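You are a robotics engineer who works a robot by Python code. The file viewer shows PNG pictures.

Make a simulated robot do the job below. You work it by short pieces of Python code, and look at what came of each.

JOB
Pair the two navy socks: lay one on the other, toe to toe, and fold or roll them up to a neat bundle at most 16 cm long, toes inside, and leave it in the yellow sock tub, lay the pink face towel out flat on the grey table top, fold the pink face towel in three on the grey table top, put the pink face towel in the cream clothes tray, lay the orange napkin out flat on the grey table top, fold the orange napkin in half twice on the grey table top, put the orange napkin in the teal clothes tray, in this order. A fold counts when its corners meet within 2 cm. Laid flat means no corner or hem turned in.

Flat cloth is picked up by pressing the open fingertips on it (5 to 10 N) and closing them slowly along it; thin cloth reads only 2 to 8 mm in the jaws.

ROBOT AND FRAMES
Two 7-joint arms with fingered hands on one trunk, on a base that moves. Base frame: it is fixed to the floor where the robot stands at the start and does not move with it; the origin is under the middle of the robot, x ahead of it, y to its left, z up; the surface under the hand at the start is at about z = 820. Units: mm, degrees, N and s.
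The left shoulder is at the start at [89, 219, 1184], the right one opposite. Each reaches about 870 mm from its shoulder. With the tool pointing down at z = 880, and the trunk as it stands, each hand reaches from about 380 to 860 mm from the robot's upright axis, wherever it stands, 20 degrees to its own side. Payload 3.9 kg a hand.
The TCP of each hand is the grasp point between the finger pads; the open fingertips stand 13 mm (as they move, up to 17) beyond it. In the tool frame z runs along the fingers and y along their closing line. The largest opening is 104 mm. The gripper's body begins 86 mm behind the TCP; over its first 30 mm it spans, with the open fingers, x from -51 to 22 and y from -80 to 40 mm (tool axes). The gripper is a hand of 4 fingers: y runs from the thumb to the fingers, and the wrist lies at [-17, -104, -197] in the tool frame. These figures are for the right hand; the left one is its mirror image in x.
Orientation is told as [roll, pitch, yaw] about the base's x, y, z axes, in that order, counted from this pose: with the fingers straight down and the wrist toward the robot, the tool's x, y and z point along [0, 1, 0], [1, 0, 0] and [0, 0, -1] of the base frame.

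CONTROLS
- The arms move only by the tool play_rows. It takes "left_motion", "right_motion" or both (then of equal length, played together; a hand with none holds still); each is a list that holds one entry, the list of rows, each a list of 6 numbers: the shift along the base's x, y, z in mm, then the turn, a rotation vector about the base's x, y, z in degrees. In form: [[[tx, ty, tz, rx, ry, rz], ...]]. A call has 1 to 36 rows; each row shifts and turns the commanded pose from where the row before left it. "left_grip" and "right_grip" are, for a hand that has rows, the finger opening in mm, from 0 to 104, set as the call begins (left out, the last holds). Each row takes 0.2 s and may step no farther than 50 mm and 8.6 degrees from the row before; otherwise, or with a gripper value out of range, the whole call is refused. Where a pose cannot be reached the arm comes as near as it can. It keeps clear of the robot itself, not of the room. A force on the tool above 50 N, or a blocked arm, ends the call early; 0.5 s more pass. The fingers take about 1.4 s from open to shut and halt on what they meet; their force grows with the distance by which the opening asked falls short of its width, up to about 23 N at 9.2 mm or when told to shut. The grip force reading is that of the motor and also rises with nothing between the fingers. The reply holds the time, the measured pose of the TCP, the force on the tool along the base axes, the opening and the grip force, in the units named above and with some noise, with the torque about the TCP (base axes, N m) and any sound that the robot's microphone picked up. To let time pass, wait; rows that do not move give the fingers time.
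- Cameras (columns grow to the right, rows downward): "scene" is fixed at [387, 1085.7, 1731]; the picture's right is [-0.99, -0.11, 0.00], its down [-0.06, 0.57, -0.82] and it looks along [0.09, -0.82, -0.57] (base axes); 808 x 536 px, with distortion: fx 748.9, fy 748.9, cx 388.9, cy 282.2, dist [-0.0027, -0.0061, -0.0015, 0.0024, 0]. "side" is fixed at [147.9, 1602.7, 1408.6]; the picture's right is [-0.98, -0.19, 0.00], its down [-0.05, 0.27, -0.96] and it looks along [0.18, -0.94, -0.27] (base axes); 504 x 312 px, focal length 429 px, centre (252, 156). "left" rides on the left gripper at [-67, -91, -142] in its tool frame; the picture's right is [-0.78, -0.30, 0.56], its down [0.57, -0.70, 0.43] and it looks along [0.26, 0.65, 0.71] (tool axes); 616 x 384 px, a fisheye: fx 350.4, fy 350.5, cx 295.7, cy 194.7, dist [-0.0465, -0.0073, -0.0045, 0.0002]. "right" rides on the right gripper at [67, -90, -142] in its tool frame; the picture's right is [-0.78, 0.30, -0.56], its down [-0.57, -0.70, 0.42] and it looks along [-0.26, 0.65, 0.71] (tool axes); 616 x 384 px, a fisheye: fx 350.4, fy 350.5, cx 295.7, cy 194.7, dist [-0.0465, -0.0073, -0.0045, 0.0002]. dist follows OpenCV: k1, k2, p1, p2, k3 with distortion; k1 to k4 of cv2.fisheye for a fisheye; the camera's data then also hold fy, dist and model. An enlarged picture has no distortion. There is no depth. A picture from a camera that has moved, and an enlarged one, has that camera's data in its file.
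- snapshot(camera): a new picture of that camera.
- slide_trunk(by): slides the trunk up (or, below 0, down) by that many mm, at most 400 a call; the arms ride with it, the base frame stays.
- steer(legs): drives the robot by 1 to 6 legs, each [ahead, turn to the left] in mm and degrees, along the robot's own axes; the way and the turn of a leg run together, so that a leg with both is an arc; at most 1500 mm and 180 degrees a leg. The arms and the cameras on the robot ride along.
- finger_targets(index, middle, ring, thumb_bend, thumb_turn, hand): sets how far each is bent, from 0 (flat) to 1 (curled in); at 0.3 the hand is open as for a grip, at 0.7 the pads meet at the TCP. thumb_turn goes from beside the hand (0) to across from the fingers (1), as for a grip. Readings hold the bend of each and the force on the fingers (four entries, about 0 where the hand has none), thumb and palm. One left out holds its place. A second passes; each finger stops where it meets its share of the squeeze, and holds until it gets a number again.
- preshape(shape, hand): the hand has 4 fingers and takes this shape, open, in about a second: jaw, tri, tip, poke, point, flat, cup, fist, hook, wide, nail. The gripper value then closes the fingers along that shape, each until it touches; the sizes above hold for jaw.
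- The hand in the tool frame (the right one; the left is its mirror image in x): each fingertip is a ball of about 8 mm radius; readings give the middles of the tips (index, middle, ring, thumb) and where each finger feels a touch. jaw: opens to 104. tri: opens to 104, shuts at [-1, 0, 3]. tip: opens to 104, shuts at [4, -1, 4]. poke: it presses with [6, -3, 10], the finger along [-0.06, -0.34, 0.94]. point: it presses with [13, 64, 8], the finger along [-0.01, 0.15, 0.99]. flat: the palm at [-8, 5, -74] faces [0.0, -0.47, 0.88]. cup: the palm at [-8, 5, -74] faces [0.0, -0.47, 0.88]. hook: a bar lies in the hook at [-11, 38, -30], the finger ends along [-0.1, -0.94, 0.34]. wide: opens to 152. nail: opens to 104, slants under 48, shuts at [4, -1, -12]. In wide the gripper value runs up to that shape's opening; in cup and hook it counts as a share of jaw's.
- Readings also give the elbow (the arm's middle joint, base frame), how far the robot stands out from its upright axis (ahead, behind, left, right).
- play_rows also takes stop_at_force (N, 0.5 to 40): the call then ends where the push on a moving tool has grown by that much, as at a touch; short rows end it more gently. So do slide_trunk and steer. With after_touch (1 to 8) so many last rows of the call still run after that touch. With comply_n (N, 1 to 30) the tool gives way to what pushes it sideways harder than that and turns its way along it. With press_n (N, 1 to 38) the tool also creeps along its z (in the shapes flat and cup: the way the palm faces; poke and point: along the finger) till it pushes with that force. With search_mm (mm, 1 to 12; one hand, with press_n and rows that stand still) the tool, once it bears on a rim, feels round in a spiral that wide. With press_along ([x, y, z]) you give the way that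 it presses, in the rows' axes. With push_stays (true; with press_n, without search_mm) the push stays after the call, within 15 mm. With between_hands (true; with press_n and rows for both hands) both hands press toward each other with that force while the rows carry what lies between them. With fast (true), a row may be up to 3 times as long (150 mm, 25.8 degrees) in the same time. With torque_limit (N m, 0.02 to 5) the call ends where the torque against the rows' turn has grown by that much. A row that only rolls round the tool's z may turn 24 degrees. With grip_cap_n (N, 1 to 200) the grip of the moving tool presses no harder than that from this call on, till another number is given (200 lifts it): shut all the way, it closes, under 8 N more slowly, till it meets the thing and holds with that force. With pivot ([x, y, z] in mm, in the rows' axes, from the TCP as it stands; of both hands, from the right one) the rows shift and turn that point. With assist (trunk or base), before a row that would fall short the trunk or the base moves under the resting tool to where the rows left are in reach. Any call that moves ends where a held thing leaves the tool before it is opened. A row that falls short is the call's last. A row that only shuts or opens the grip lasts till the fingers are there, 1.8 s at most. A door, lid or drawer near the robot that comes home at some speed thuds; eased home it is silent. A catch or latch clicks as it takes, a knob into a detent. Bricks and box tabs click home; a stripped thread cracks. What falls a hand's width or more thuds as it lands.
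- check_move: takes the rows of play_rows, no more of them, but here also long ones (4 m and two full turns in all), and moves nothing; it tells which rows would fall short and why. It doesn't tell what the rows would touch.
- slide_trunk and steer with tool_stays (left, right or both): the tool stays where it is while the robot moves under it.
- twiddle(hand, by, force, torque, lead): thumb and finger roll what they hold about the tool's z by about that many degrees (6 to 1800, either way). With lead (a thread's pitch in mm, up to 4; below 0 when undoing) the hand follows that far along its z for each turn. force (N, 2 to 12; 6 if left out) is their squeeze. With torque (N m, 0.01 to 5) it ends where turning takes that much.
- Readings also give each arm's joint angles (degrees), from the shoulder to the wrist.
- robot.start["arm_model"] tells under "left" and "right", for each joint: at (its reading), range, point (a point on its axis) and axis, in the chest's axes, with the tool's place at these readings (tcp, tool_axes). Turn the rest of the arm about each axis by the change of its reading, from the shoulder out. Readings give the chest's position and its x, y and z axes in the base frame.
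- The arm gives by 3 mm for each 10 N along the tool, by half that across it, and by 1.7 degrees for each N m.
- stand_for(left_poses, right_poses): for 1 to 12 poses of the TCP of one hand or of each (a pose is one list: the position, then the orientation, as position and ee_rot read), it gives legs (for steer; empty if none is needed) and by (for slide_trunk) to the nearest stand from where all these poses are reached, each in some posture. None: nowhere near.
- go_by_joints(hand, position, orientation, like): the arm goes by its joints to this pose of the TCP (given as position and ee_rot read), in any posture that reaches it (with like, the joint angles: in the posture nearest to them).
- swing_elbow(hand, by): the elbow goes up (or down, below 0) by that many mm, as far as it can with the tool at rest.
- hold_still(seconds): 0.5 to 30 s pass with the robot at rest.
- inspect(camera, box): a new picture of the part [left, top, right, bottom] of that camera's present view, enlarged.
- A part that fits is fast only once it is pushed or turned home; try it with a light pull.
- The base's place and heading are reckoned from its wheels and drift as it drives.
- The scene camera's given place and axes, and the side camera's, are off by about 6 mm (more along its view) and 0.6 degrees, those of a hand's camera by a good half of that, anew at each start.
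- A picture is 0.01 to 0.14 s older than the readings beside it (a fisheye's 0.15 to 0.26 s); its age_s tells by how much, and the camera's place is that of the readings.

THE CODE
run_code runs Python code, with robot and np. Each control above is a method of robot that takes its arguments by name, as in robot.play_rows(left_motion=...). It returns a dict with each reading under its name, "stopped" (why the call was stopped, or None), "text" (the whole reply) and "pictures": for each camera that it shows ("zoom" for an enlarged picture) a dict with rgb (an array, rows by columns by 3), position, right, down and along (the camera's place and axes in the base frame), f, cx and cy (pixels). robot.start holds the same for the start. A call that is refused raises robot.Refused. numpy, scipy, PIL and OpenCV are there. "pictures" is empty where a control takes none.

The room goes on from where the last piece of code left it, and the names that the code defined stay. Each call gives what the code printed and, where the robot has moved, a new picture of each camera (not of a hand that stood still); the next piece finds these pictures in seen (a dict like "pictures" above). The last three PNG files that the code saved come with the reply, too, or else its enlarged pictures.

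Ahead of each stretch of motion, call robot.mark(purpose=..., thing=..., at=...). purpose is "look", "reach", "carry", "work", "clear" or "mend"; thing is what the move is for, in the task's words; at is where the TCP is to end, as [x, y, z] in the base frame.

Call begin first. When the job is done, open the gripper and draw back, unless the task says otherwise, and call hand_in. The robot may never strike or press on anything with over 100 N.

Request:
begin()

```text
The code runs in /workdir/runs/start0.
clock: 0.0
left_position: [601.8, 75.5, 1095.3]
left_ee_rot: [0.0, 0.1, 0.0]
left_contact_force: [-0.5, -0.3, 0.2]
left_torque: [-0.01, 0.01, -0.01]
left_width: 103.6
left_gripper_force: 0.0
left_shape: jaw
left_bend: [0.3, 0.3, 0.3, 0.3, 0.98]
left_finger forces: [0.0, 0.0, 0.1, 0.1, 0.0, 0.0]
left_fingertips: [[-10.9, 59.0, 3.1], [11.1, 60.2, 4.9], [34.7, 60.3, 0.6], [0.3, -60.5, 1.3]]
left_joint angles: [65.1, 45.9, -43.5, 112.4, 49.7, -98.3, 64.3]
left_elbow: [338.2, 361.7, 1132.2]
right_position: [521.3, -294.7, 1095.3]
right_ee_rot: [0.0, 0.0, 0.0]
right_contact_force: [-0.2, -0.1, 0.0]
right_torque: [0.01, 0.0, -0.04]
right_width: 103.7
right_gripper_force: 0.2
right_shape: jaw
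right_bend: [0.3, 0.3, 0.3, 0.3, 0.98]
right_finger forces: [0.0, 0.1, 0.0, 0.1, 0.0, 0.0]
right_fingertips: [[11.8, 59.1, 2.8], [-10.8, 60.1, 3.7], [-34.5, 58.3, -0.3], [-0.3, -59.6, 1.3]]
right_joint angles: [29.2, 87.7, -5.6, 110.2, -100.4, 78.5, -150.5]
right_elbow: [152.3, -500.5, 1184.5]
trunk travel left (down, up): [-625.0, 315.0]
robot x, y, heading: [-0.4, -0.2, -0.1]
stands out: [679.0, 235.0, 435.0, 571.0]
chest position: [1.4, -0.4, 1173.3]
chest axes: [[1.0, 0.0, -0.0002], [0.0, 1.0, 0.0001], [0.0002, -0.0001, 1.0]]
at 0 s; pictures: scene, right, left, side
```

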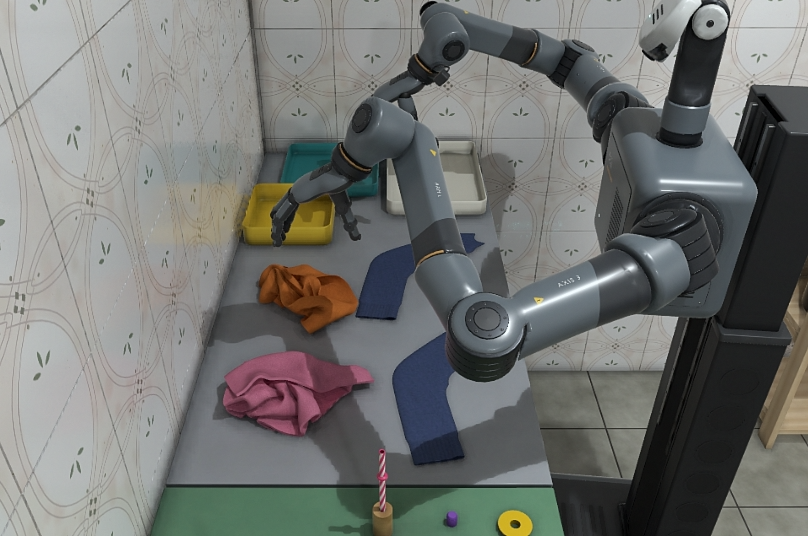

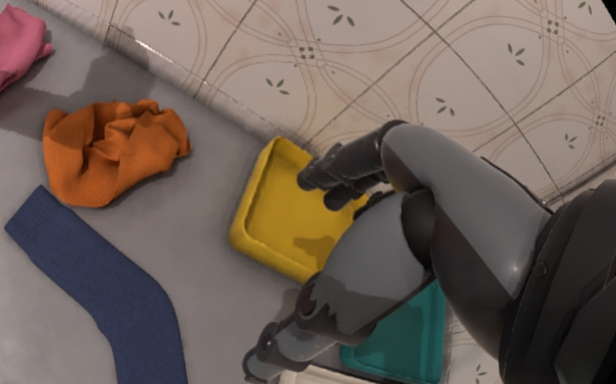

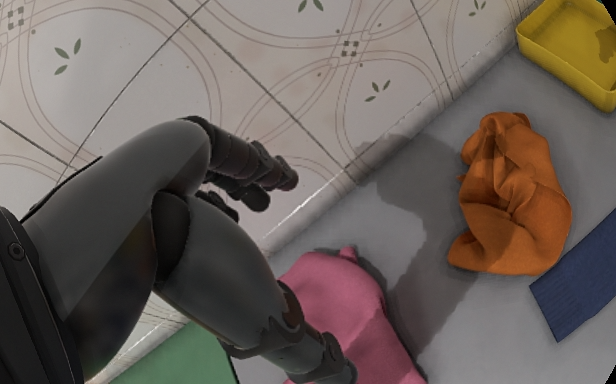

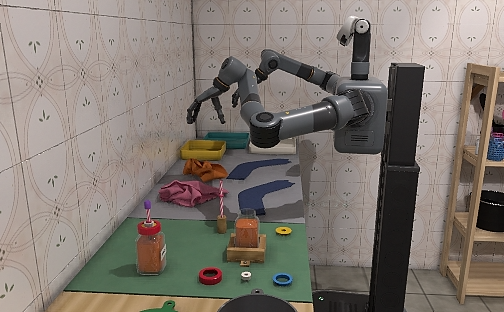

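```python
print(robot.start.keys())
for k,v in robot.start['pictures'].items():
    print(k,{a:(b if a!='rgb' else b.shape) for a,b in v.items()})
print(robot.start['arm_model'])
r=robot.inspect(camera='scene',box=[150,120,560,500])
print(r.keys(), r['text'])
r=robot.inspect(camera='side',box=[130,110,330,240])
```

```text
dict_keys(['stopped', 'text', 'clock', 'left_position', 'left_ee_rot', 'left_contact_force', 'left_torque', 'left_width', 'left_gripper_force', 'left_shape', 'left_bend', 'left_finger forces', 'left_fingertips', 'left_joint angles', 'left_elbow', 'right_position', 'right_ee_rot', 'right_contact_force', 'right_torque', 'right_width', 'right_gripper_force', 'right_shape', 'right_bend', 'right_finger forces', 'right_fingertips', 'right_joint angles', 'right_elbow', 'trunk travel left (down, up)', 'robot x, y, heading', 'stands out', 'chest position', 'chest axes', 'pictures', 'arm_model'])
scene {'position': array([ 387. , 1085.7, 1731. ]), 'right': array([-0.9941, -0.1081,  0.    ]), 'down': array([-0.0617,  0.5674, -0.8211]), 'along': array([ 0.0887, -0.8163, -0.5708]), 'f': 748.9, 'cx': 388.9, 'cy': 282.2, 'fy': 748.9, 'dist': array([-0.0027, -0.0061, -0.0015,  0.0024,  0.    ]), 'model': 'radial', 'age_s': 0.118, 'rgb': (536, 808, 3)}
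right {'position': array([ 430.3, -227.7, 1239.3]), 'right': array([ 0.2972, -0.7753,  0.5574]), 'down': array([-0.7011, -0.5735, -0.4239]), 'along': array([ 0.6482, -0.2647, -0.7139]), 'f': 350.4, 'cx': 295.7, 'cy': 194.7, 'fy': 350.5, 'dist': array([-0.0465, -0.0073, -0.0045,  0.0002]), 'model': 'fisheye', 'age_s': 0.237, 'rgb': (384, 616, 3)}
left {'position': array([ 510.2,    8. , 1236.8]), 'right': array([-0.2979, -0.7756, -0.5566]), 'down': array([-0.7016,  0.5733, -0.4233]), 'along': array([ 0.6473,  0.2644, -0.7149]), 'f': 350.4, 'cx': 295.7, 'cy': 194.7, 'fy': 350.5, 'dist': array([-0.0465, -0.0073, -0.0045,  0.0002]), 'model': 'fisheye', 'age_s': 0.216, 'rgb': (384, 616, 3)}
side {'position': array([ 147.9, 1602.7, 1408.6]), 'right': array([-0.9823, -0.1871,  0.    ]), 'down': array([-0.0512,  0.2689, -0.9618]), 'along': array([ 0.1799, -0.9448, -0.2738]), 'f': 428.6, 'cx': 252.0, 'cy': 156.0, 'age_s': 0.108, 'rgb': (312, 504, 3)}
{'left': {'at': [65.12, 45.89, -43.47, 112.38, 49.72, -98.33, 64.33], 'range': [[-66.0, 170.0], [-23.0, 147.0], [-147.0, 147.0], [2.0, 144.0], [-164.0, 164.0], [-115.0, 115.0], [-172.0, 172.0]], 'point': [[69.8, 153.6, 0.1], [88.4, 219.6, 11.4], [157.5, 268.9, -6.8], [336.6, 362.1, -40.0], [393.3, 272.2, -1.3], [497.0, 92.4, 118.7], [530.1, 92.4, 74.8]], 'axis': [[0.0001, -0.9554, -0.2954], [0.4205, -0.268, 0.8668], [-0.7958, -0.5678, 0.2105], [0.0269, -0.3804, -0.9244], [-0.2563, 0.8912, -0.3742], [-0.7197, -0.4344, -0.5416], [-0.6013, 0.0001, 0.799]], 'slides': [False, False, False, False, False, False, False], 'tcp': [601.4, 75.6, -77.9], 'tool_axes': [[-0.001, 1.0, -0.0008], [1.0, 0.001, -0.0006], [-0.0006, -0.0008, -1.0]]}, 'right': {'at': [29.24, 87.75, -5.6, 110.24, -100.38, 78.52, -150.45], 'range': [[-66.0, 170.0], [-23.0, 147.0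], [-147.0, 147.0], [2.0, 144.0], [-164.0, 164.0], [-115.0, 115.0], [-172.0, 172.0]], 'point': [[69.8, -153.4, 0.1], [79.8, -222.2, 2.6], [93.9, -307.8, 2.7], [154.0, -503.0, 14.3], [255.3, -476.3, 56.9], [416.7, -310.8, 120.7], [449.8, -310.8, 76.8]], 'axis': [[-0.0001, -0.9553, 0.2956], [-0.8725, -0.1444, -0.4668], [0.1626, -0.9867, 0.0014], [-0.3734, -0.0603, 0.9257], [0.8007, 0.483, 0.3545], [-0.3935, 0.8701, -0.2968], [0.6021, -0.0001, -0.7984]], 'slides': [False, False, False, False, False, False, False], 'tcp': [521.2, -294.1, -75.8], 'tool_axes': [[0.0003, 1.0, 0.0001], [1.0, -0.0003, 0.0003], [0.0003, 0.0001, -1.0]]}}
dict_keys(['stopped', 'text', '1.41 times; it has an f, cx and cy of its own', 'pictures']) 1.41 times; it has an f, cx and cy of its own
at 0 s; pictures: 002_zoom.png, 003_zoom.png
```

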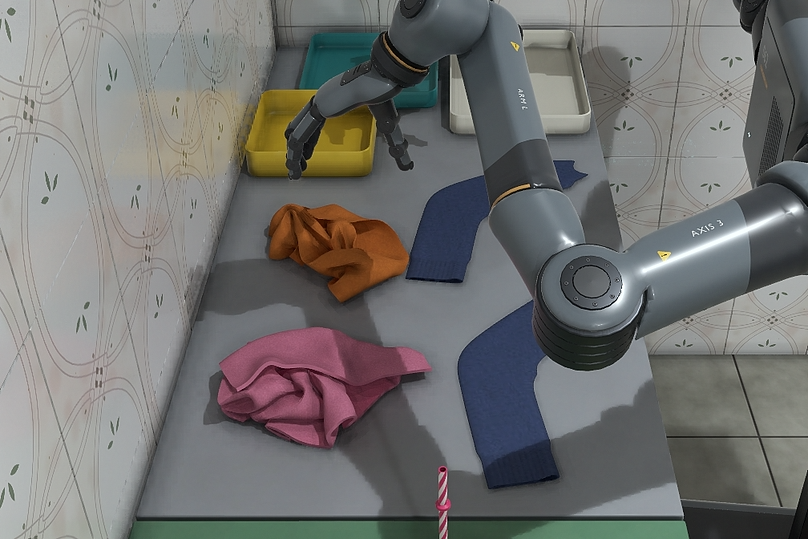

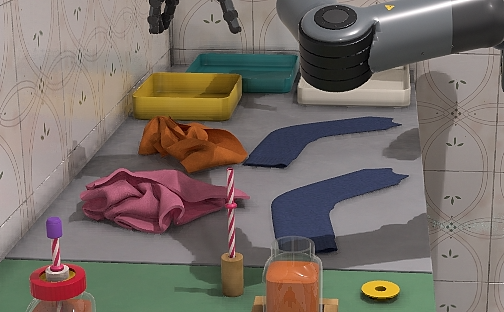

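```python
import cv2, numpy as np
from PIL import Image, ImageDraw
from scipy.spatial.transform import Rotation as Rot
np.set_printoptions(precision=1,suppress=True,linewidth=160)
def proj(p,P):
    P=np.asarray(P,float); d=P-np.asarray(p['position'])
    X=d@np.asarray(p['right']);Y=d@np.asarray(p['down']);Z=d@np.asarray(p['along'])
    f=p['f'];fy=p.get('fy',f);m=p.get('model',None)
    if m=='fisheye':
        r=np.hypot(X,Y);th=np.arctan2(r,Z);k=p['dist']
        td=th*(1+k[0]*th**2+k[1]*th**4+k[2]*th**6+k[3]*th**8)
        s=td/np.maximum(r,1e-9);u=X*s;v=Y*s
        bad=th>1.35
    else:
        x=X/Z;y=Y/Z;bad=Z<=0
        if m=='radial':
            k1,k2,p1,p2,k3=p['dist'];r2=x*x+y*y;g=1+k1*r2+k2*r2**2+k3*r2**3
            u=x*g+2*p1*x*y+p2*(r2+2*x*x);v=y*g+p1*(r2+2*y*y)+2*p2*x*y
        else: u,v=x,y
    U=np.where(bad,-1e4,f*u+p['cx']);V=np.where(bad,-1e4,fy*v+p['cy'])
    return np.stack([U,V],-1)
def ray(p,uv):
    f=p['f'];fy=p.get('fy',f);m=p.get('model',None)
    K=np.array([[f,0,p['cx']],[0,fy,p['cy']],[0,0,1.]])
    a=np.array(uv,float).reshape(1,1,2)
    if m=='fisheye': x,y=cv2.fisheye.undistortPoints(a,K,np.array(p['dist'],float)).ravel()
    elif m=='radial': x,y=cv2.undistortPoints(a,K,np.array(p['dist'],float)).ravel()
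    else: x,y=(uv[0]-p['cx'])/f,(uv[1]-p['cy'])/fy
    d=x*np.asarray(p['right'])+y*np.asarray(p['down'])+np.asarray(p['along'])
    return d/np.linalg.norm(d)
def back(p,uv,z=820):
    d=ray(p,uv);o=np.asarray(p['position']);return o+d*(z-o[2])/d[2]
def tri(obs):
    A=np.zeros((3,3));b=np.zeros(3)
    for p,uv in obs:
        d=ray(p,uv);M=np.eye(3)-np.outer(d,d);A+=M;b+=M@np.asarray(p['position'])
    X=np.linalg.solve(A,b)
    return X,[np.linalg.norm(np.cross(X-p['position'],ray(p,uv))) for p,uv in obs]
def ortho(p,xr=(200,850),yr=(-700,450),z=820,s=1.0,grid=50,name=None,gain=1.0,marks=None):
    # picture: up=+x, left=+y
    W=int((yr[1]-yr[0])*s);H=int((xr[1]-xr[0])*s)
    yy=yr[1]-(np.arange(W)+.5)/s;xx=xr[1]-(np.arange(H)+.5)/s
    Y,X=np.meshgrid(yy,xx);P=np.stack([X,Y,np.full_like(X,z)],-1)
    uv=proj(p,P).astype(np.float32)
    im=cv2.remap(np.ascontiguousarray(p['rgb']),uv[...,0],uv[...,1],cv2.INTER_CUBIC)
    if gain!=1: im=np.clip(255*(im/255.)**(1/gain),0,255).astype(np.uint8)
    if name is None: return im
    I=Image.fromarray(im);D=ImageDraw.Draw(I,'RGBA')
    if grid:
        for x in range(int(np.ceil(xr[0]/grid))*grid,int(xr[1])+1,grid):
            v=(xr[1]-x)*s;D.line([(0,v),(W,v)],fill=(255,255,255,60));D.text((2,v),str(x),fill=(255,255,0,255))
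        for y in range(int(np.ceil(yr[0]/grid))*grid,int(yr[1])+1,grid):
            u=(yr[1]-y)*s;D.line([(u,0),(u,H)],fill=(255,255,255,60));D.text((u+2,2),str(y),fill=(255,255,0,255))
    if marks is not None:
        for m in marks:
            u=(yr[1]-m[1])*s;v=(xr[1]-m[0])*s;D.ellipse([u-3,v-3,u+3,v+3],outline=(0,255,0,255))
    I.save(name);return im
S0=robot.start['pictures']
ortho(S0['scene'],name='o_scene.png');ortho(S0['right'],name='o_right.png');ortho(S0['left'],name='o_left.png')
```

```text
at 0 s; pictures: o_scene.png, o_right.png, o_left.png
```

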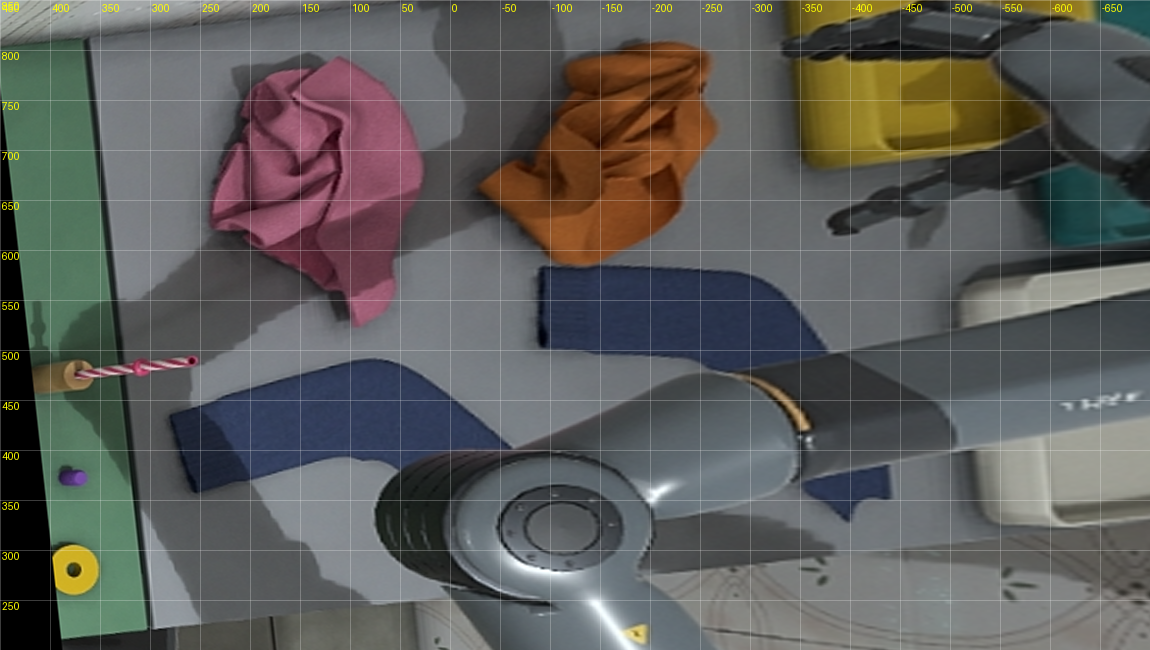

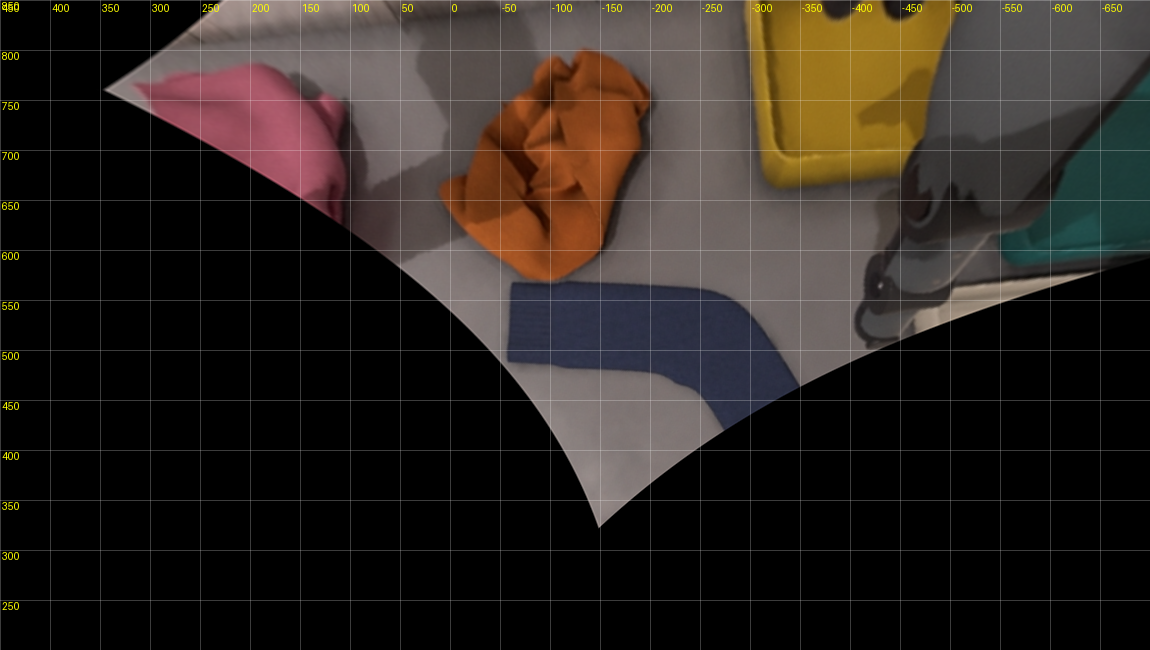

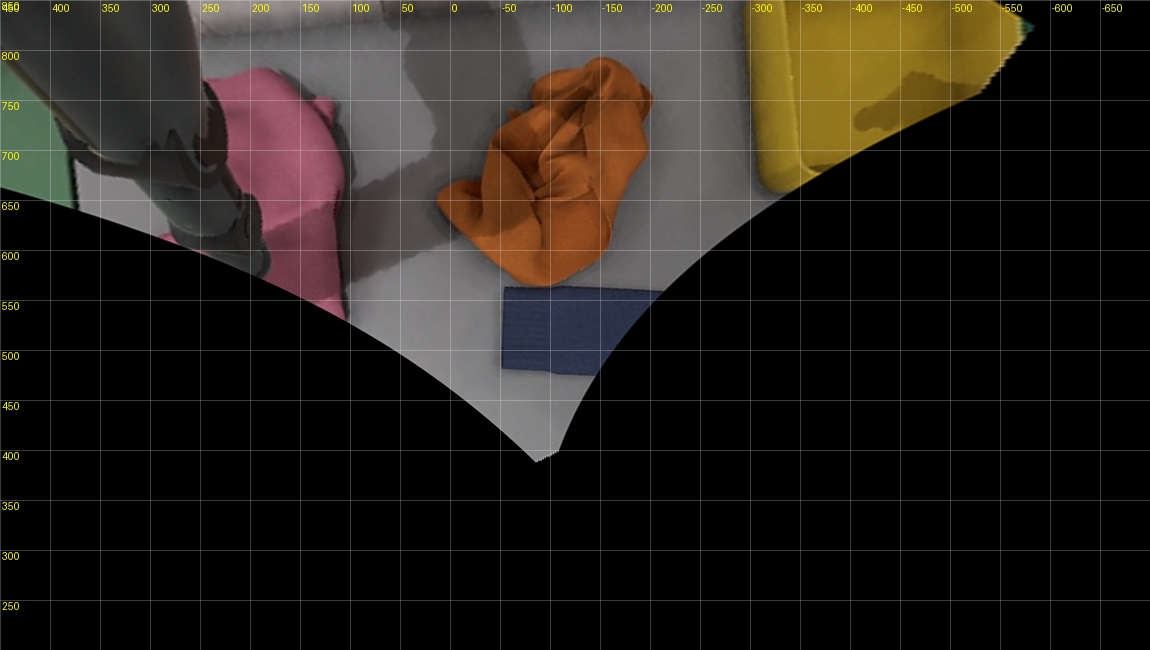

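```python
Z={}
Z['s1']=robot.inspect(camera='scene',box=[230,170,430,340])['pictures']['zoom']
Z['r1']=robot.inspect(camera='right',box=[0,80,250,384])['pictures']['zoom']
Z['l1']=robot.inspect(camera='left',box=[420,90,616,384])['pictures']['zoom']
for k in Z: print(k,{a:(b if a!='rgb' else b.shape) for a,b in Z[k].items()})
```

```text
s1 {'position': array([ 387. , 1085.7, 1731. ]), 'right': array([-1. , -0.1,  0. ]), 'down': array([-0.1,  0.6, -0.8]), 'along': array([ 0.1, -0.8, -0.6]), 'f': 2370.6, 'cx': 590.8, 'cy': 355.1, 'age_s': 0.118, 'rgb': (539, 808, 3)}
r1 {'position': array([ 430.3, -227.7, 1239.3]), 'right': array([ 0.3, -0.8,  0.6]), 'down': array([-0.7, -0.6, -0.4]), 'along': array([ 0.6, -0.3, -0.7]), 'f': 406.8, 'cx': 653.7, 'cy': 207.4, 'age_s': 0.237, 'rgb': (616, 616, 3)}
l1 {'position': array([ 510.2,    8. , 1236.8]), 'right': array([-0.3, -0.8, -0.6]), 'down': array([-0.7,  0.6, -0.4]), 'along': array([ 0.6,  0.3, -0.7]), 'f': 231.9, 'cx': 118.5, 'cy': 118.5, 'age_s': 0.216, 'rgb': (616, 616, 3)}
at 0 s; pictures: 004_zoom.png, 005_zoom.png, 006_zoom.png
```

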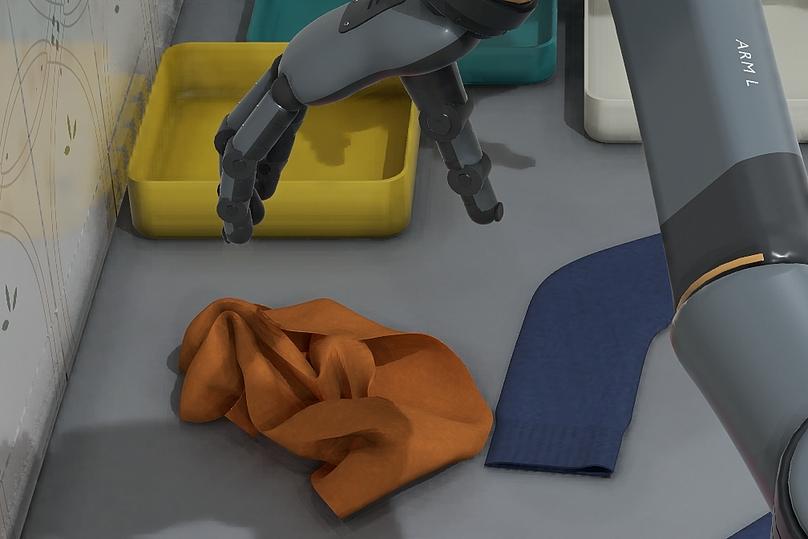

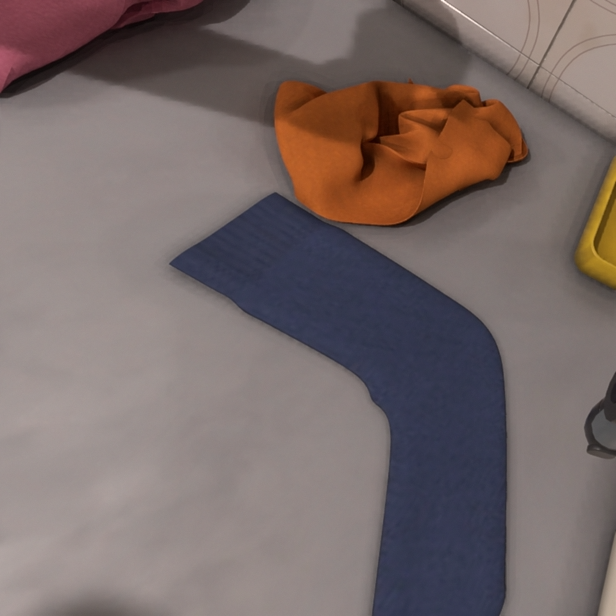

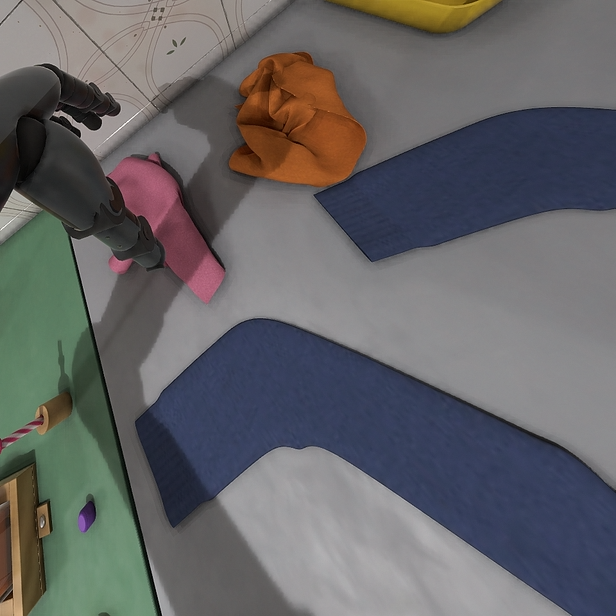

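```python
np.set_printoptions(precision=1,suppress=True,linewidth=160)
Z['r2']=robot.inspect(camera='right',box=[0,100,330,384])['pictures']['zoom']
Z['l2']=robot.inspect(camera='left',box=[300,60,616,384])['pictures']['zoom']
ortho(Z['l1'],name='o_l.png');ortho(Z['r1'],name='o_r.png');ortho(Z['l2'],name='o_l2.png')
print(tri([(Z['r1'],(275,193)),(Z['l1'],(314.5,195.5))]))
print(tri([(Z['r1'],(169,264)),(Z['l1'],(373,262))]))
print(back(Z['s1'],(485,465),825),back(Z['s1'],(612,474),825))
```

```text
(array([566.3, -58.2, 809.6]), [np.float64(3.944318042151749), np.float64(3.9443180421516963)])
(array([484.1, -55.2, 815.3]), [np.float64(4.44313836690413), np.float64(4.443138366904)])
[580.7 -82.6 825. ] [500.6 -82.1 825. ]
at 0 s; pictures: o_l.png, o_r.png, o_l2.png
```

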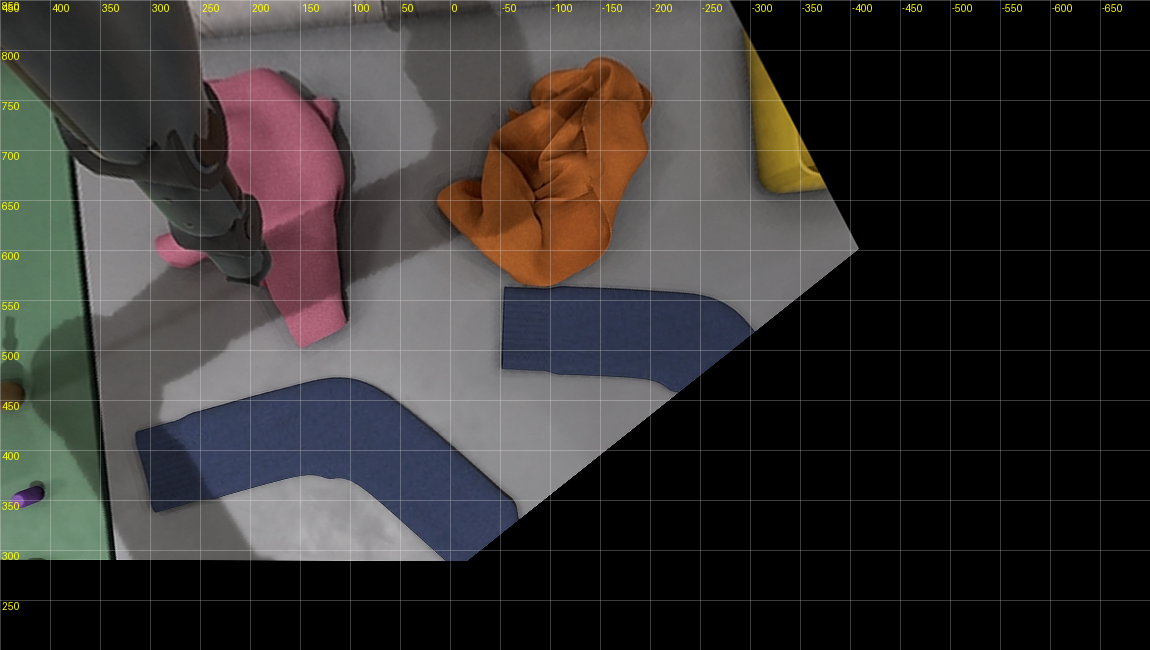

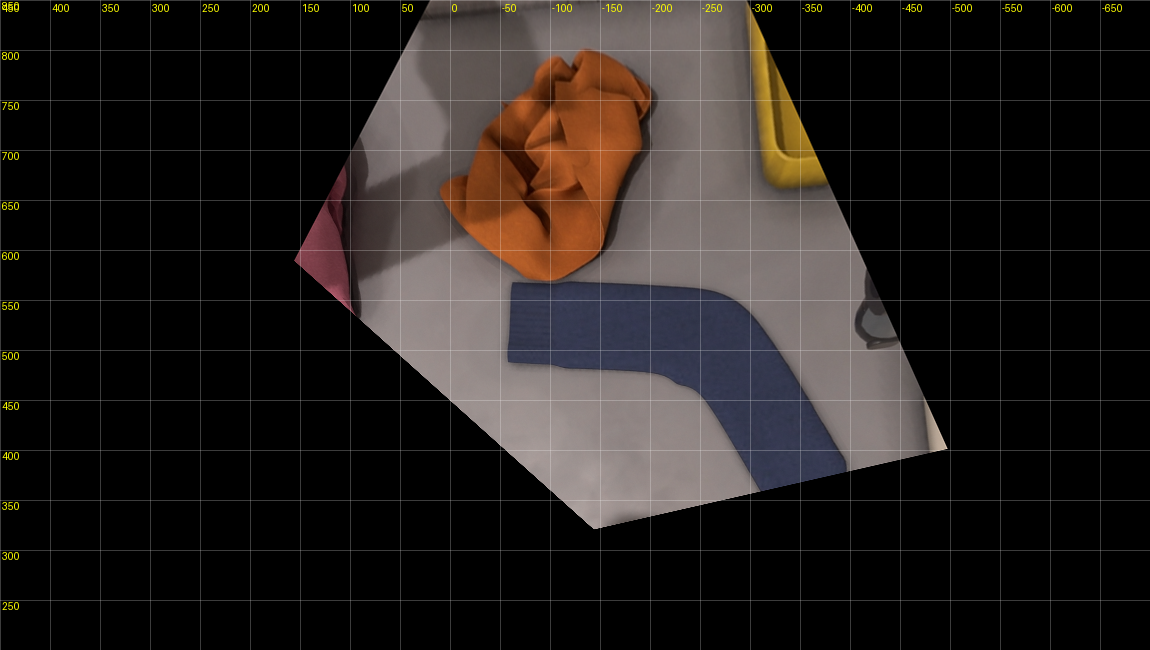

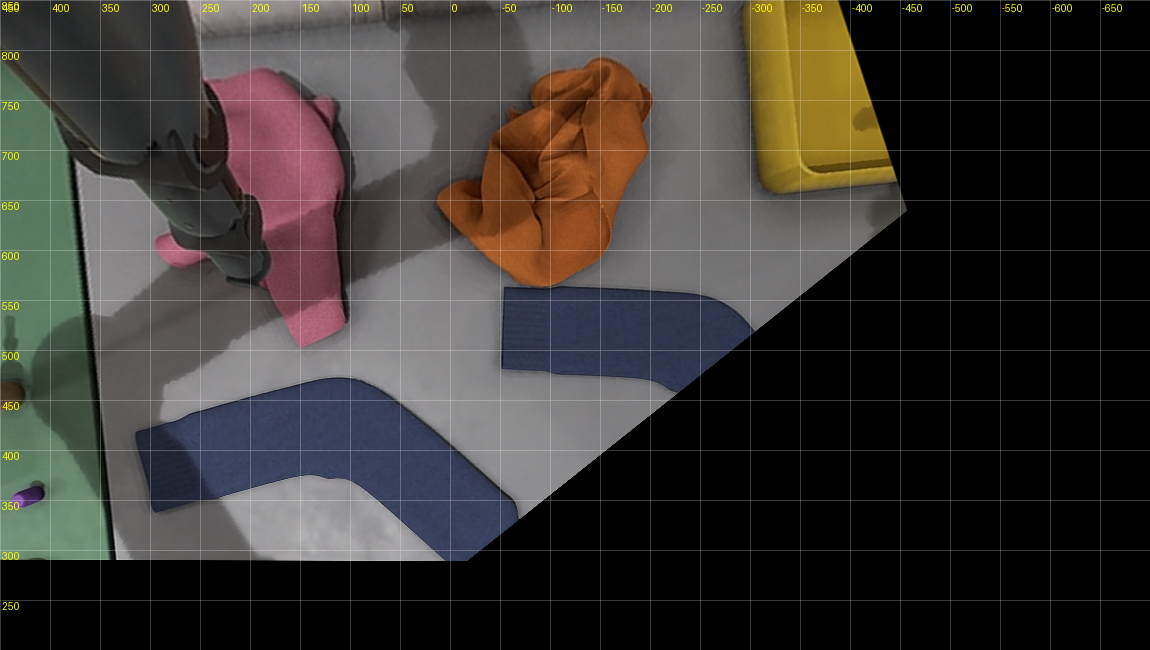

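```python
Z['d1']=robot.inspect(camera='side',box=[220,150,310,220])['pictures']['zoom']
Z['s2']=robot.inspect(camera='scene',box=[380,190,520,290])['pictures']['zoom']
Z['s3']=robot.inspect(camera='scene',box=[255,170,385,260])['pictures']['zoom']
R0=np.array([[0,1,0],[1,0,0],[0,0,-1.]]).T
def toolR(rpy): return Rot.from_euler('xyz',rpy,degrees=True).as_matrix()@R0
def tips(st,h): return np.array(st[h+'_position'])+np.array(st[h+'_fingertips'])@toolR(st[h+'_ee_rot']).T
print(tips(robot.start,'left'), proj(Z['s3'],tips(robot.start,'left')))
```

```text
[[ 660.8   64.6 1092.1]
 [ 662.    86.6 1090.3]
 [ 662.1  110.2 1094.6]
 [ 541.3   75.8 1094.1]] [[223.5 408.6]
 [202.  456.6]
 [180.6 489.9]
 [651.7 449.1]]
at 0 s; pictures: 009_zoom.png, 010_zoom.png, 011_zoom.png
```

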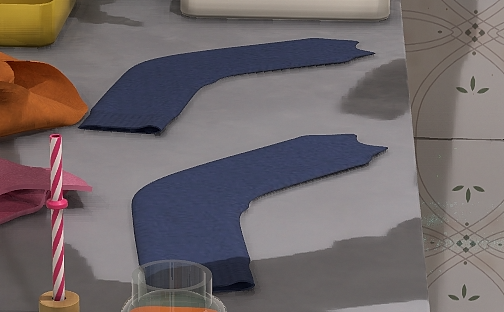

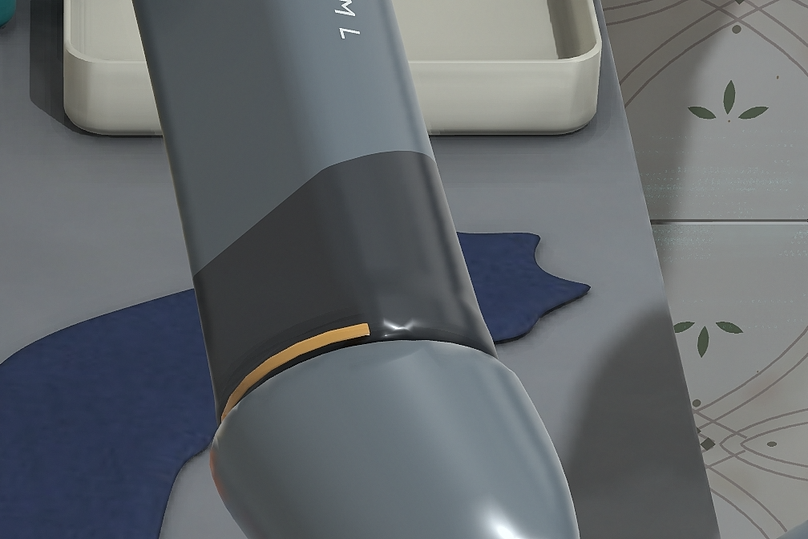

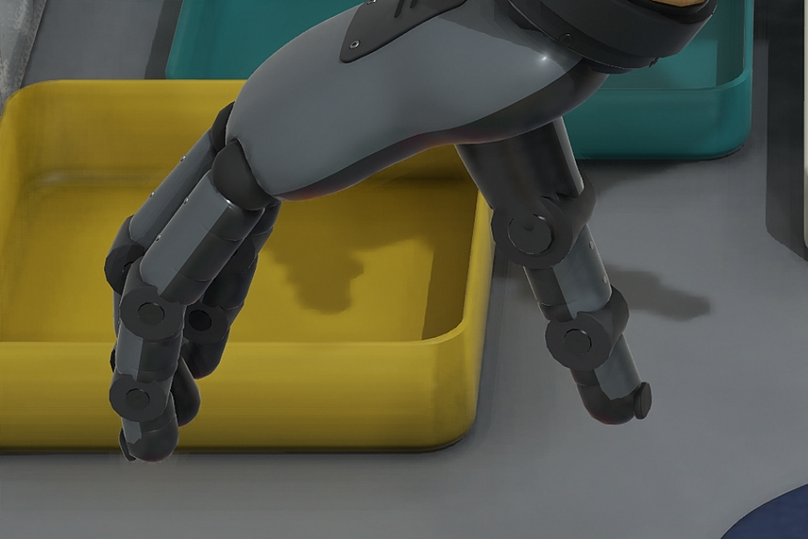

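```python
Z['s4']=robot.inspect(camera='scene',box=[330,330,570,500])['pictures']['zoom']
Z['s5']=robot.inspect(camera='scene',box=[200,330,390,460])['pictures']['zoom']
Z['d2']=robot.inspect(camera='side',box=[150,150,250,225])['pictures']['zoom']
```

```text
at 0 s; pictures: 012_zoom.png, 013_zoom.png, 014_zoom.png
```

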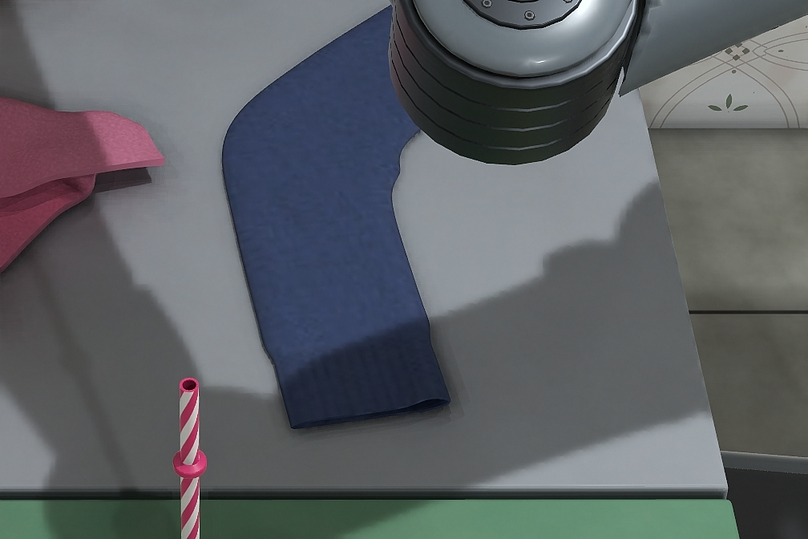

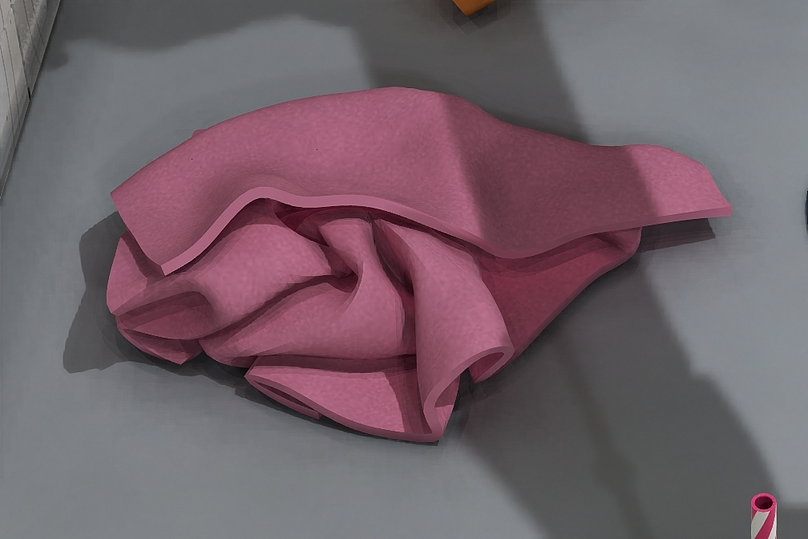

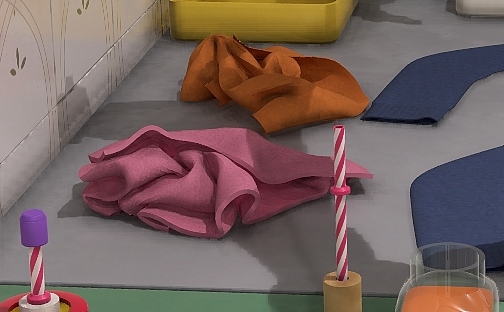

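```python
from scipy.optimize import least_squares
CAMS=['scene','side','left','right']
COR={c:np.zeros(6) for c in CAMS}
def fix(p,c,cor=None):
    cor=COR[c] if cor is None else cor
    A=np.stack([p['right'],p['down'],p['along']],1).astype(float)
    U,_,Vt=np.linalg.svd(A);A=U@Vt
    A2=A@Rot.from_rotvec(np.radians(cor[3:])).as_matrix()
    q=dict(p);q['position']=np.asarray(p['position'])+A@cor[:3];q['right'],q['down'],q['along']=A2.T
    return q
# points: name -> (known xyz or None, z offset above table or None, [(cam,pic,uv,sigma px)])
tl=tips(robot.start,'left')
PTS={
'Bc1':(None,3,[('right',Z['r1'],(275,193),1),('left',Z['l1'],(314.5,195.5),1),('scene',Z['s1'],(485,465),2),('side',Z['d1'],(79,127),2)]),
'Bc2':(None,3,[('right',Z['r1'],(169,264),1),('left',Z['l1'],(373,262),1),('scene',Z['s1'],(612,474),2),('side',Z['d1'],(161,131),2)]),
'Ac1':(None,3,[('left',Z['l1'],(135.5,423),1),('scene',Z['s4'],(291,427),2)]),
'Ac2':(None,3,[('left',Z['l1'],(173,527),1),('scene',Z['s4'],(450,402),2),('side',Z['d1'],(254,286),2)]),
'Bt1':(None,2,[('scene',Z['s2'],(590,289),3),('side',Z['d1'],(374,53),2)]),
'Bt2':(None,2,[('scene',Z['s2'],(540,236),3),('side',Z['d1'],(360,42),2)]),
'Tc':(None,None,[('scene',Z['s5'],(731,208),3),('side',Z['d2'],(373,175),2),('left',Z['l1'],(207,304),1)]),
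'straw':(None,None,[('scene',Z['s4'],(189,385),2),('side',Z['d2'],(339,127),2)]),
'ring':(tl[2],None,[('scene',Z['s3'],(152,436),6)]),
'mid':(tl[1],None,[('scene',Z['s3'],(175,402),6)]),
'idx':(tl[0],None,[('scene',Z['s3'],(197,353),6)]),
'thumb':(tl[3],None,[('scene',Z['s3'],(610,398),8)]),
}
ZT=820.;ZT_prior=(820,4)
def bundle():
    global ZT
    names=[n for n in PTS if PTS[n][0] is None]
    x0=[np.concatenate([COR[c] for c in CAMS]),[ZT]]
    for n in names:
        k,dz,obs=PTS[n]
        x0.append(back(fix(obs[0][1],obs[0][0]),obs[0][2],ZT+dz) if dz is not None else tri([(fix(o[1],o[0]),o[2]) for o in obs])[0])
    x0=np.concatenate(x0)
    def res(x,verbose=False):
        r=[];cor={c:x[6*i:6*i+6] for i,c in enumerate(CAMS)};zt=x[24]
        for c in CAMS:
            s=np.array([4,4,7,.5,.5,.5]) if c in('scene','side') else np.array([2,2,3,.3,.3,.3])
            r+=list(cor[c]/s)
        r.append((zt-ZT_prior[0])/ZT_prior[1])
        for n,(k,dz,obs) in PTS.items():
            X=k if k is not None else x[25+3*names.index(n):28+3*names.index(n)]
            if dz is not None: r.append((X[2]-zt-dz)/1.)
            e=[]
            for c,p,uv,s in obs:
                d=proj(fix(p,c,cor[c]),X)-uv;r+=list(d/s);e.append((c,np.round(d,1).tolist()))
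            if verbose: print(n,X,e)
        return np.array(r)
    o=least_squares(res,x0);res(o.x,True)
    for i,c in enumerate(CAMS): COR[c]=o.x[6*i:6*i+6];print(c,np.round(COR[c],2).tolist())
    ZT=o.x[24];print('ZT',ZT,'cost',o.cost)
bundle()
ortho(fix(S0['scene'],'scene'),z=ZT+3,name='o_scene.png',xr=(200,900),yr=(-750,400))
ortho(fix(Z['d1'],'side'),z=ZT+3,name='o_side.png',xr=(200,900),yr=(-750,400))
ortho(fix(Z['l1'],'left'),z=ZT+3,name='o_l.png',xr=(200,900),yr=(-750,400));
```

```text
Bc1 [566.5 -58.7 823.1] [('right', [-0.2, -0.7]), ('left', [0.4, -0.3]), ('scene', [0.6, -1.2]), ('side', [-0.0, -0.2])]
Bc2 [486.7 -55.5 824.4] [('right', [0.1, 0.4]), ('left', [-0.5, -0.2]), ('scene', [0.8, -0.1]), ('side', [0.1, 0.8])]
Ac1 [423.2 304.4 823.6] [('left', [-0.6, -0.3]), ('scene', [0.9, -0.6])]
Ac2 [346.4 282.6 824.8] [('left', [0.8, 0.1]), ('scene', [-1.0, 1.6]), ('side', [-0.1, 0.1])]
Bt1 [ 314.2 -355.3  823. ] [('scene', [-0.9, 0.2]), ('side', [1.0, -0.0])]
Bt2 [ 334.9 -395.8  822.9] [('scene', [0.5, 0.1]), ('side', [-0.5, -0.4])]
Tc [506.7 137.4 839.4] [('scene', [-0.2, 0.4]), ('side', [-0.0, -0.4]), ('left', [0.1, 0.0])]
straw [460.2 428.9 987.2] [('scene', [0.2, -0.1]), ('side', [-0.3, 0.1])]
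ring [ 662.1  110.2 1094.6] [('scene', [-1.8, -0.4])]
mid [ 662.    86.6 1090.3] [('scene', [-3.6, 0.6])]
idx [ 660.8   64.6 1092.1] [('scene', [-4.2, 1.9])]
thumb [ 541.3   75.8 1094.1] [('scene', [9.4, -2.6])]
scene [0.65, 2.68, -6.79, -0.57, 0.39, -0.02]
side [-0.26, 0.32, -1.26, 0.0, 0.28, -0.02]
left [1.2, -2.0, 2.88, 0.31, -0.02, -0.39]
right [-0.7, -1.22, -2.14, 0.22, -0.22, 0.12]
ZT 820.9395179991535 cost 10.048152684518069
at 0 s; pictures: o_scene.png, o_side.png, o_l.png
```

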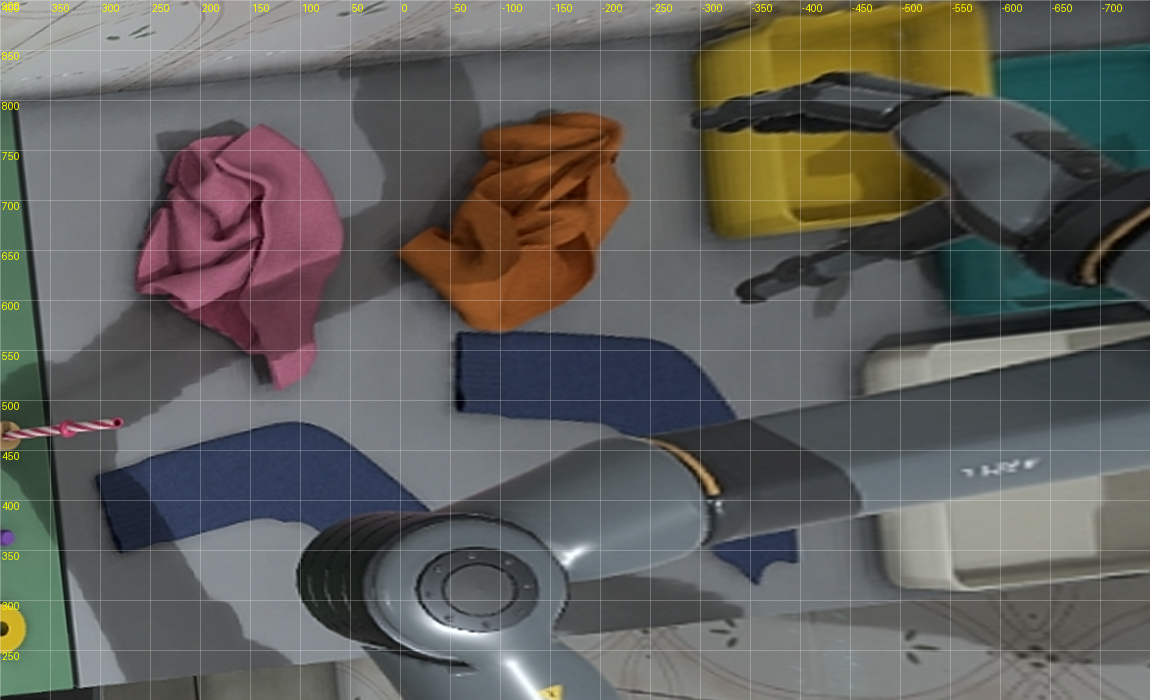

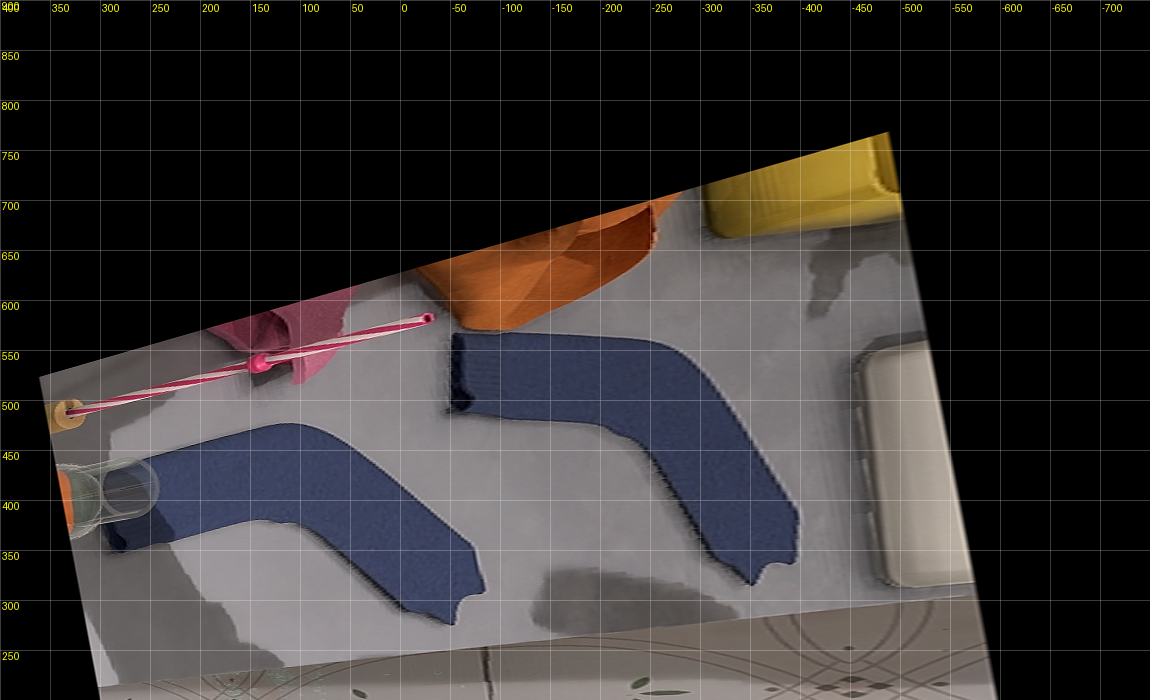

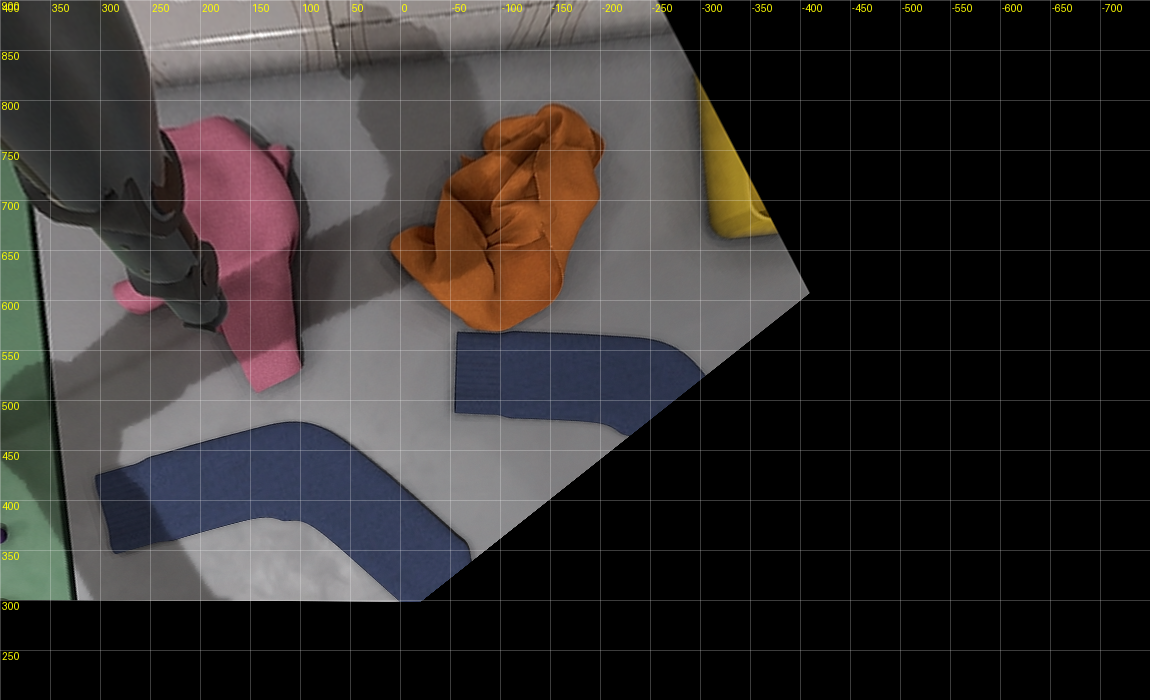

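```python
Z['s6']=robot.inspect(camera='scene',box=[230,125,510,260])['pictures']['zoom']
Z['d3']=robot.inspect(camera='side',box=[170,120,310,170])['pictures']['zoom']
ortho(fix(Z['s6'],'scene'),z=ZT+40,name='o_scene.png',xr=(250,950),yr=(-900,-200),s=1.2)
ST=robot.start
def pose(h,st=None):
    st=st or ST
    return np.array(st[h+'_position'],float),Rot.from_euler('xyz',st[h+'_ee_rot'],degrees=True)
def chk(h,targets,st=None):
    p,R=pose(h,st);rows=[]
    for P,rpy in targets:
        R2=Rot.from_euler('xyz',rpy,degrees=True)
        rows.append(list(np.array(P)-p)+list((R2*R.inv()).as_rotvec(degrees=True)));p=np.array(P,float);R=R2
    r=robot.check_move(**{h+'_motion':[[[float(a) for a in w] for w in rows]]})
    return r['text']
print(chk('right',[((345,-360,900),(0,0,-50)),((345,-360,833),(0,0,-50)),((345,-360,920),(0,0,-50)),((315,-45,833),(0,0,-32))]))
print(chk('right',[((345,-360,900),(0,0,40)),((345,-360,833),(0,0,40)),((345,-360,920),(0,0,40)),((315,-45,833),(0,0,58))]))
print(chk('left',[((527,-85,900),(0,0,0)),((527,-85,833),(0,0,0)),((527,-85,920),(0,0,0)),((392,265,833),(0,0,18))]))
print(chk('left',[((527,-85,900),(0,0,-90)),((527,-85,833),(0,0,-90)),((527,-85,920),(0,0,-90)),((392,265,833),(0,0,-72))]))
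```

```text
right hand would fall short: row 4 (row 4: joint 1, 2 at its end (1 is at the shoulder); short by 164.0 mm and 9.0 degrees; another posture of the arm reaches the last pose; with assist the robot looks for a place from which the rows are in reach)
right fingertips at the last pose, as now bent (base frame): [[371.0, -66.0, 831.0], [360.0, -86.0, 830.0], [347.0, -105.0, 834.0], [264.0, -13.0, 833.0]]
right hand would fall short: row 1, 2, 3, 4 (row 1: joint 7 at its end (1 is at the shoulder); short by 172.0 mm and 25.0 degrees; another posture of the arm reaches the last pose; with assist the robot looks for a place from which the rows are in reach)
right fingertips at the last pose, as now bent (base frame): [[336.0, 12.0, 831.0], [356.0, 1.0, 830.0], [376.0, -13.0, 834.0], [283.0, -95.0, 833.0]]
every row is in reach
left fingertips at the last pose, as now bent (base frame): [[452.0, 272.0, 829.0], [445.0, 294.0, 828.0], [438.0, 317.0, 832.0], [335.0, 246.0, 831.0]]
every row is in reach
left fingertips at the last pose, as now bent (base frame): [[399.0, 205.0, 829.0], [421.0, 211.0, 828.0], [444.0, 219.0, 832.0], [373.0, 322.0, 831.0]]
at 0 s; pictures: scene, side, o_scene.png
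```

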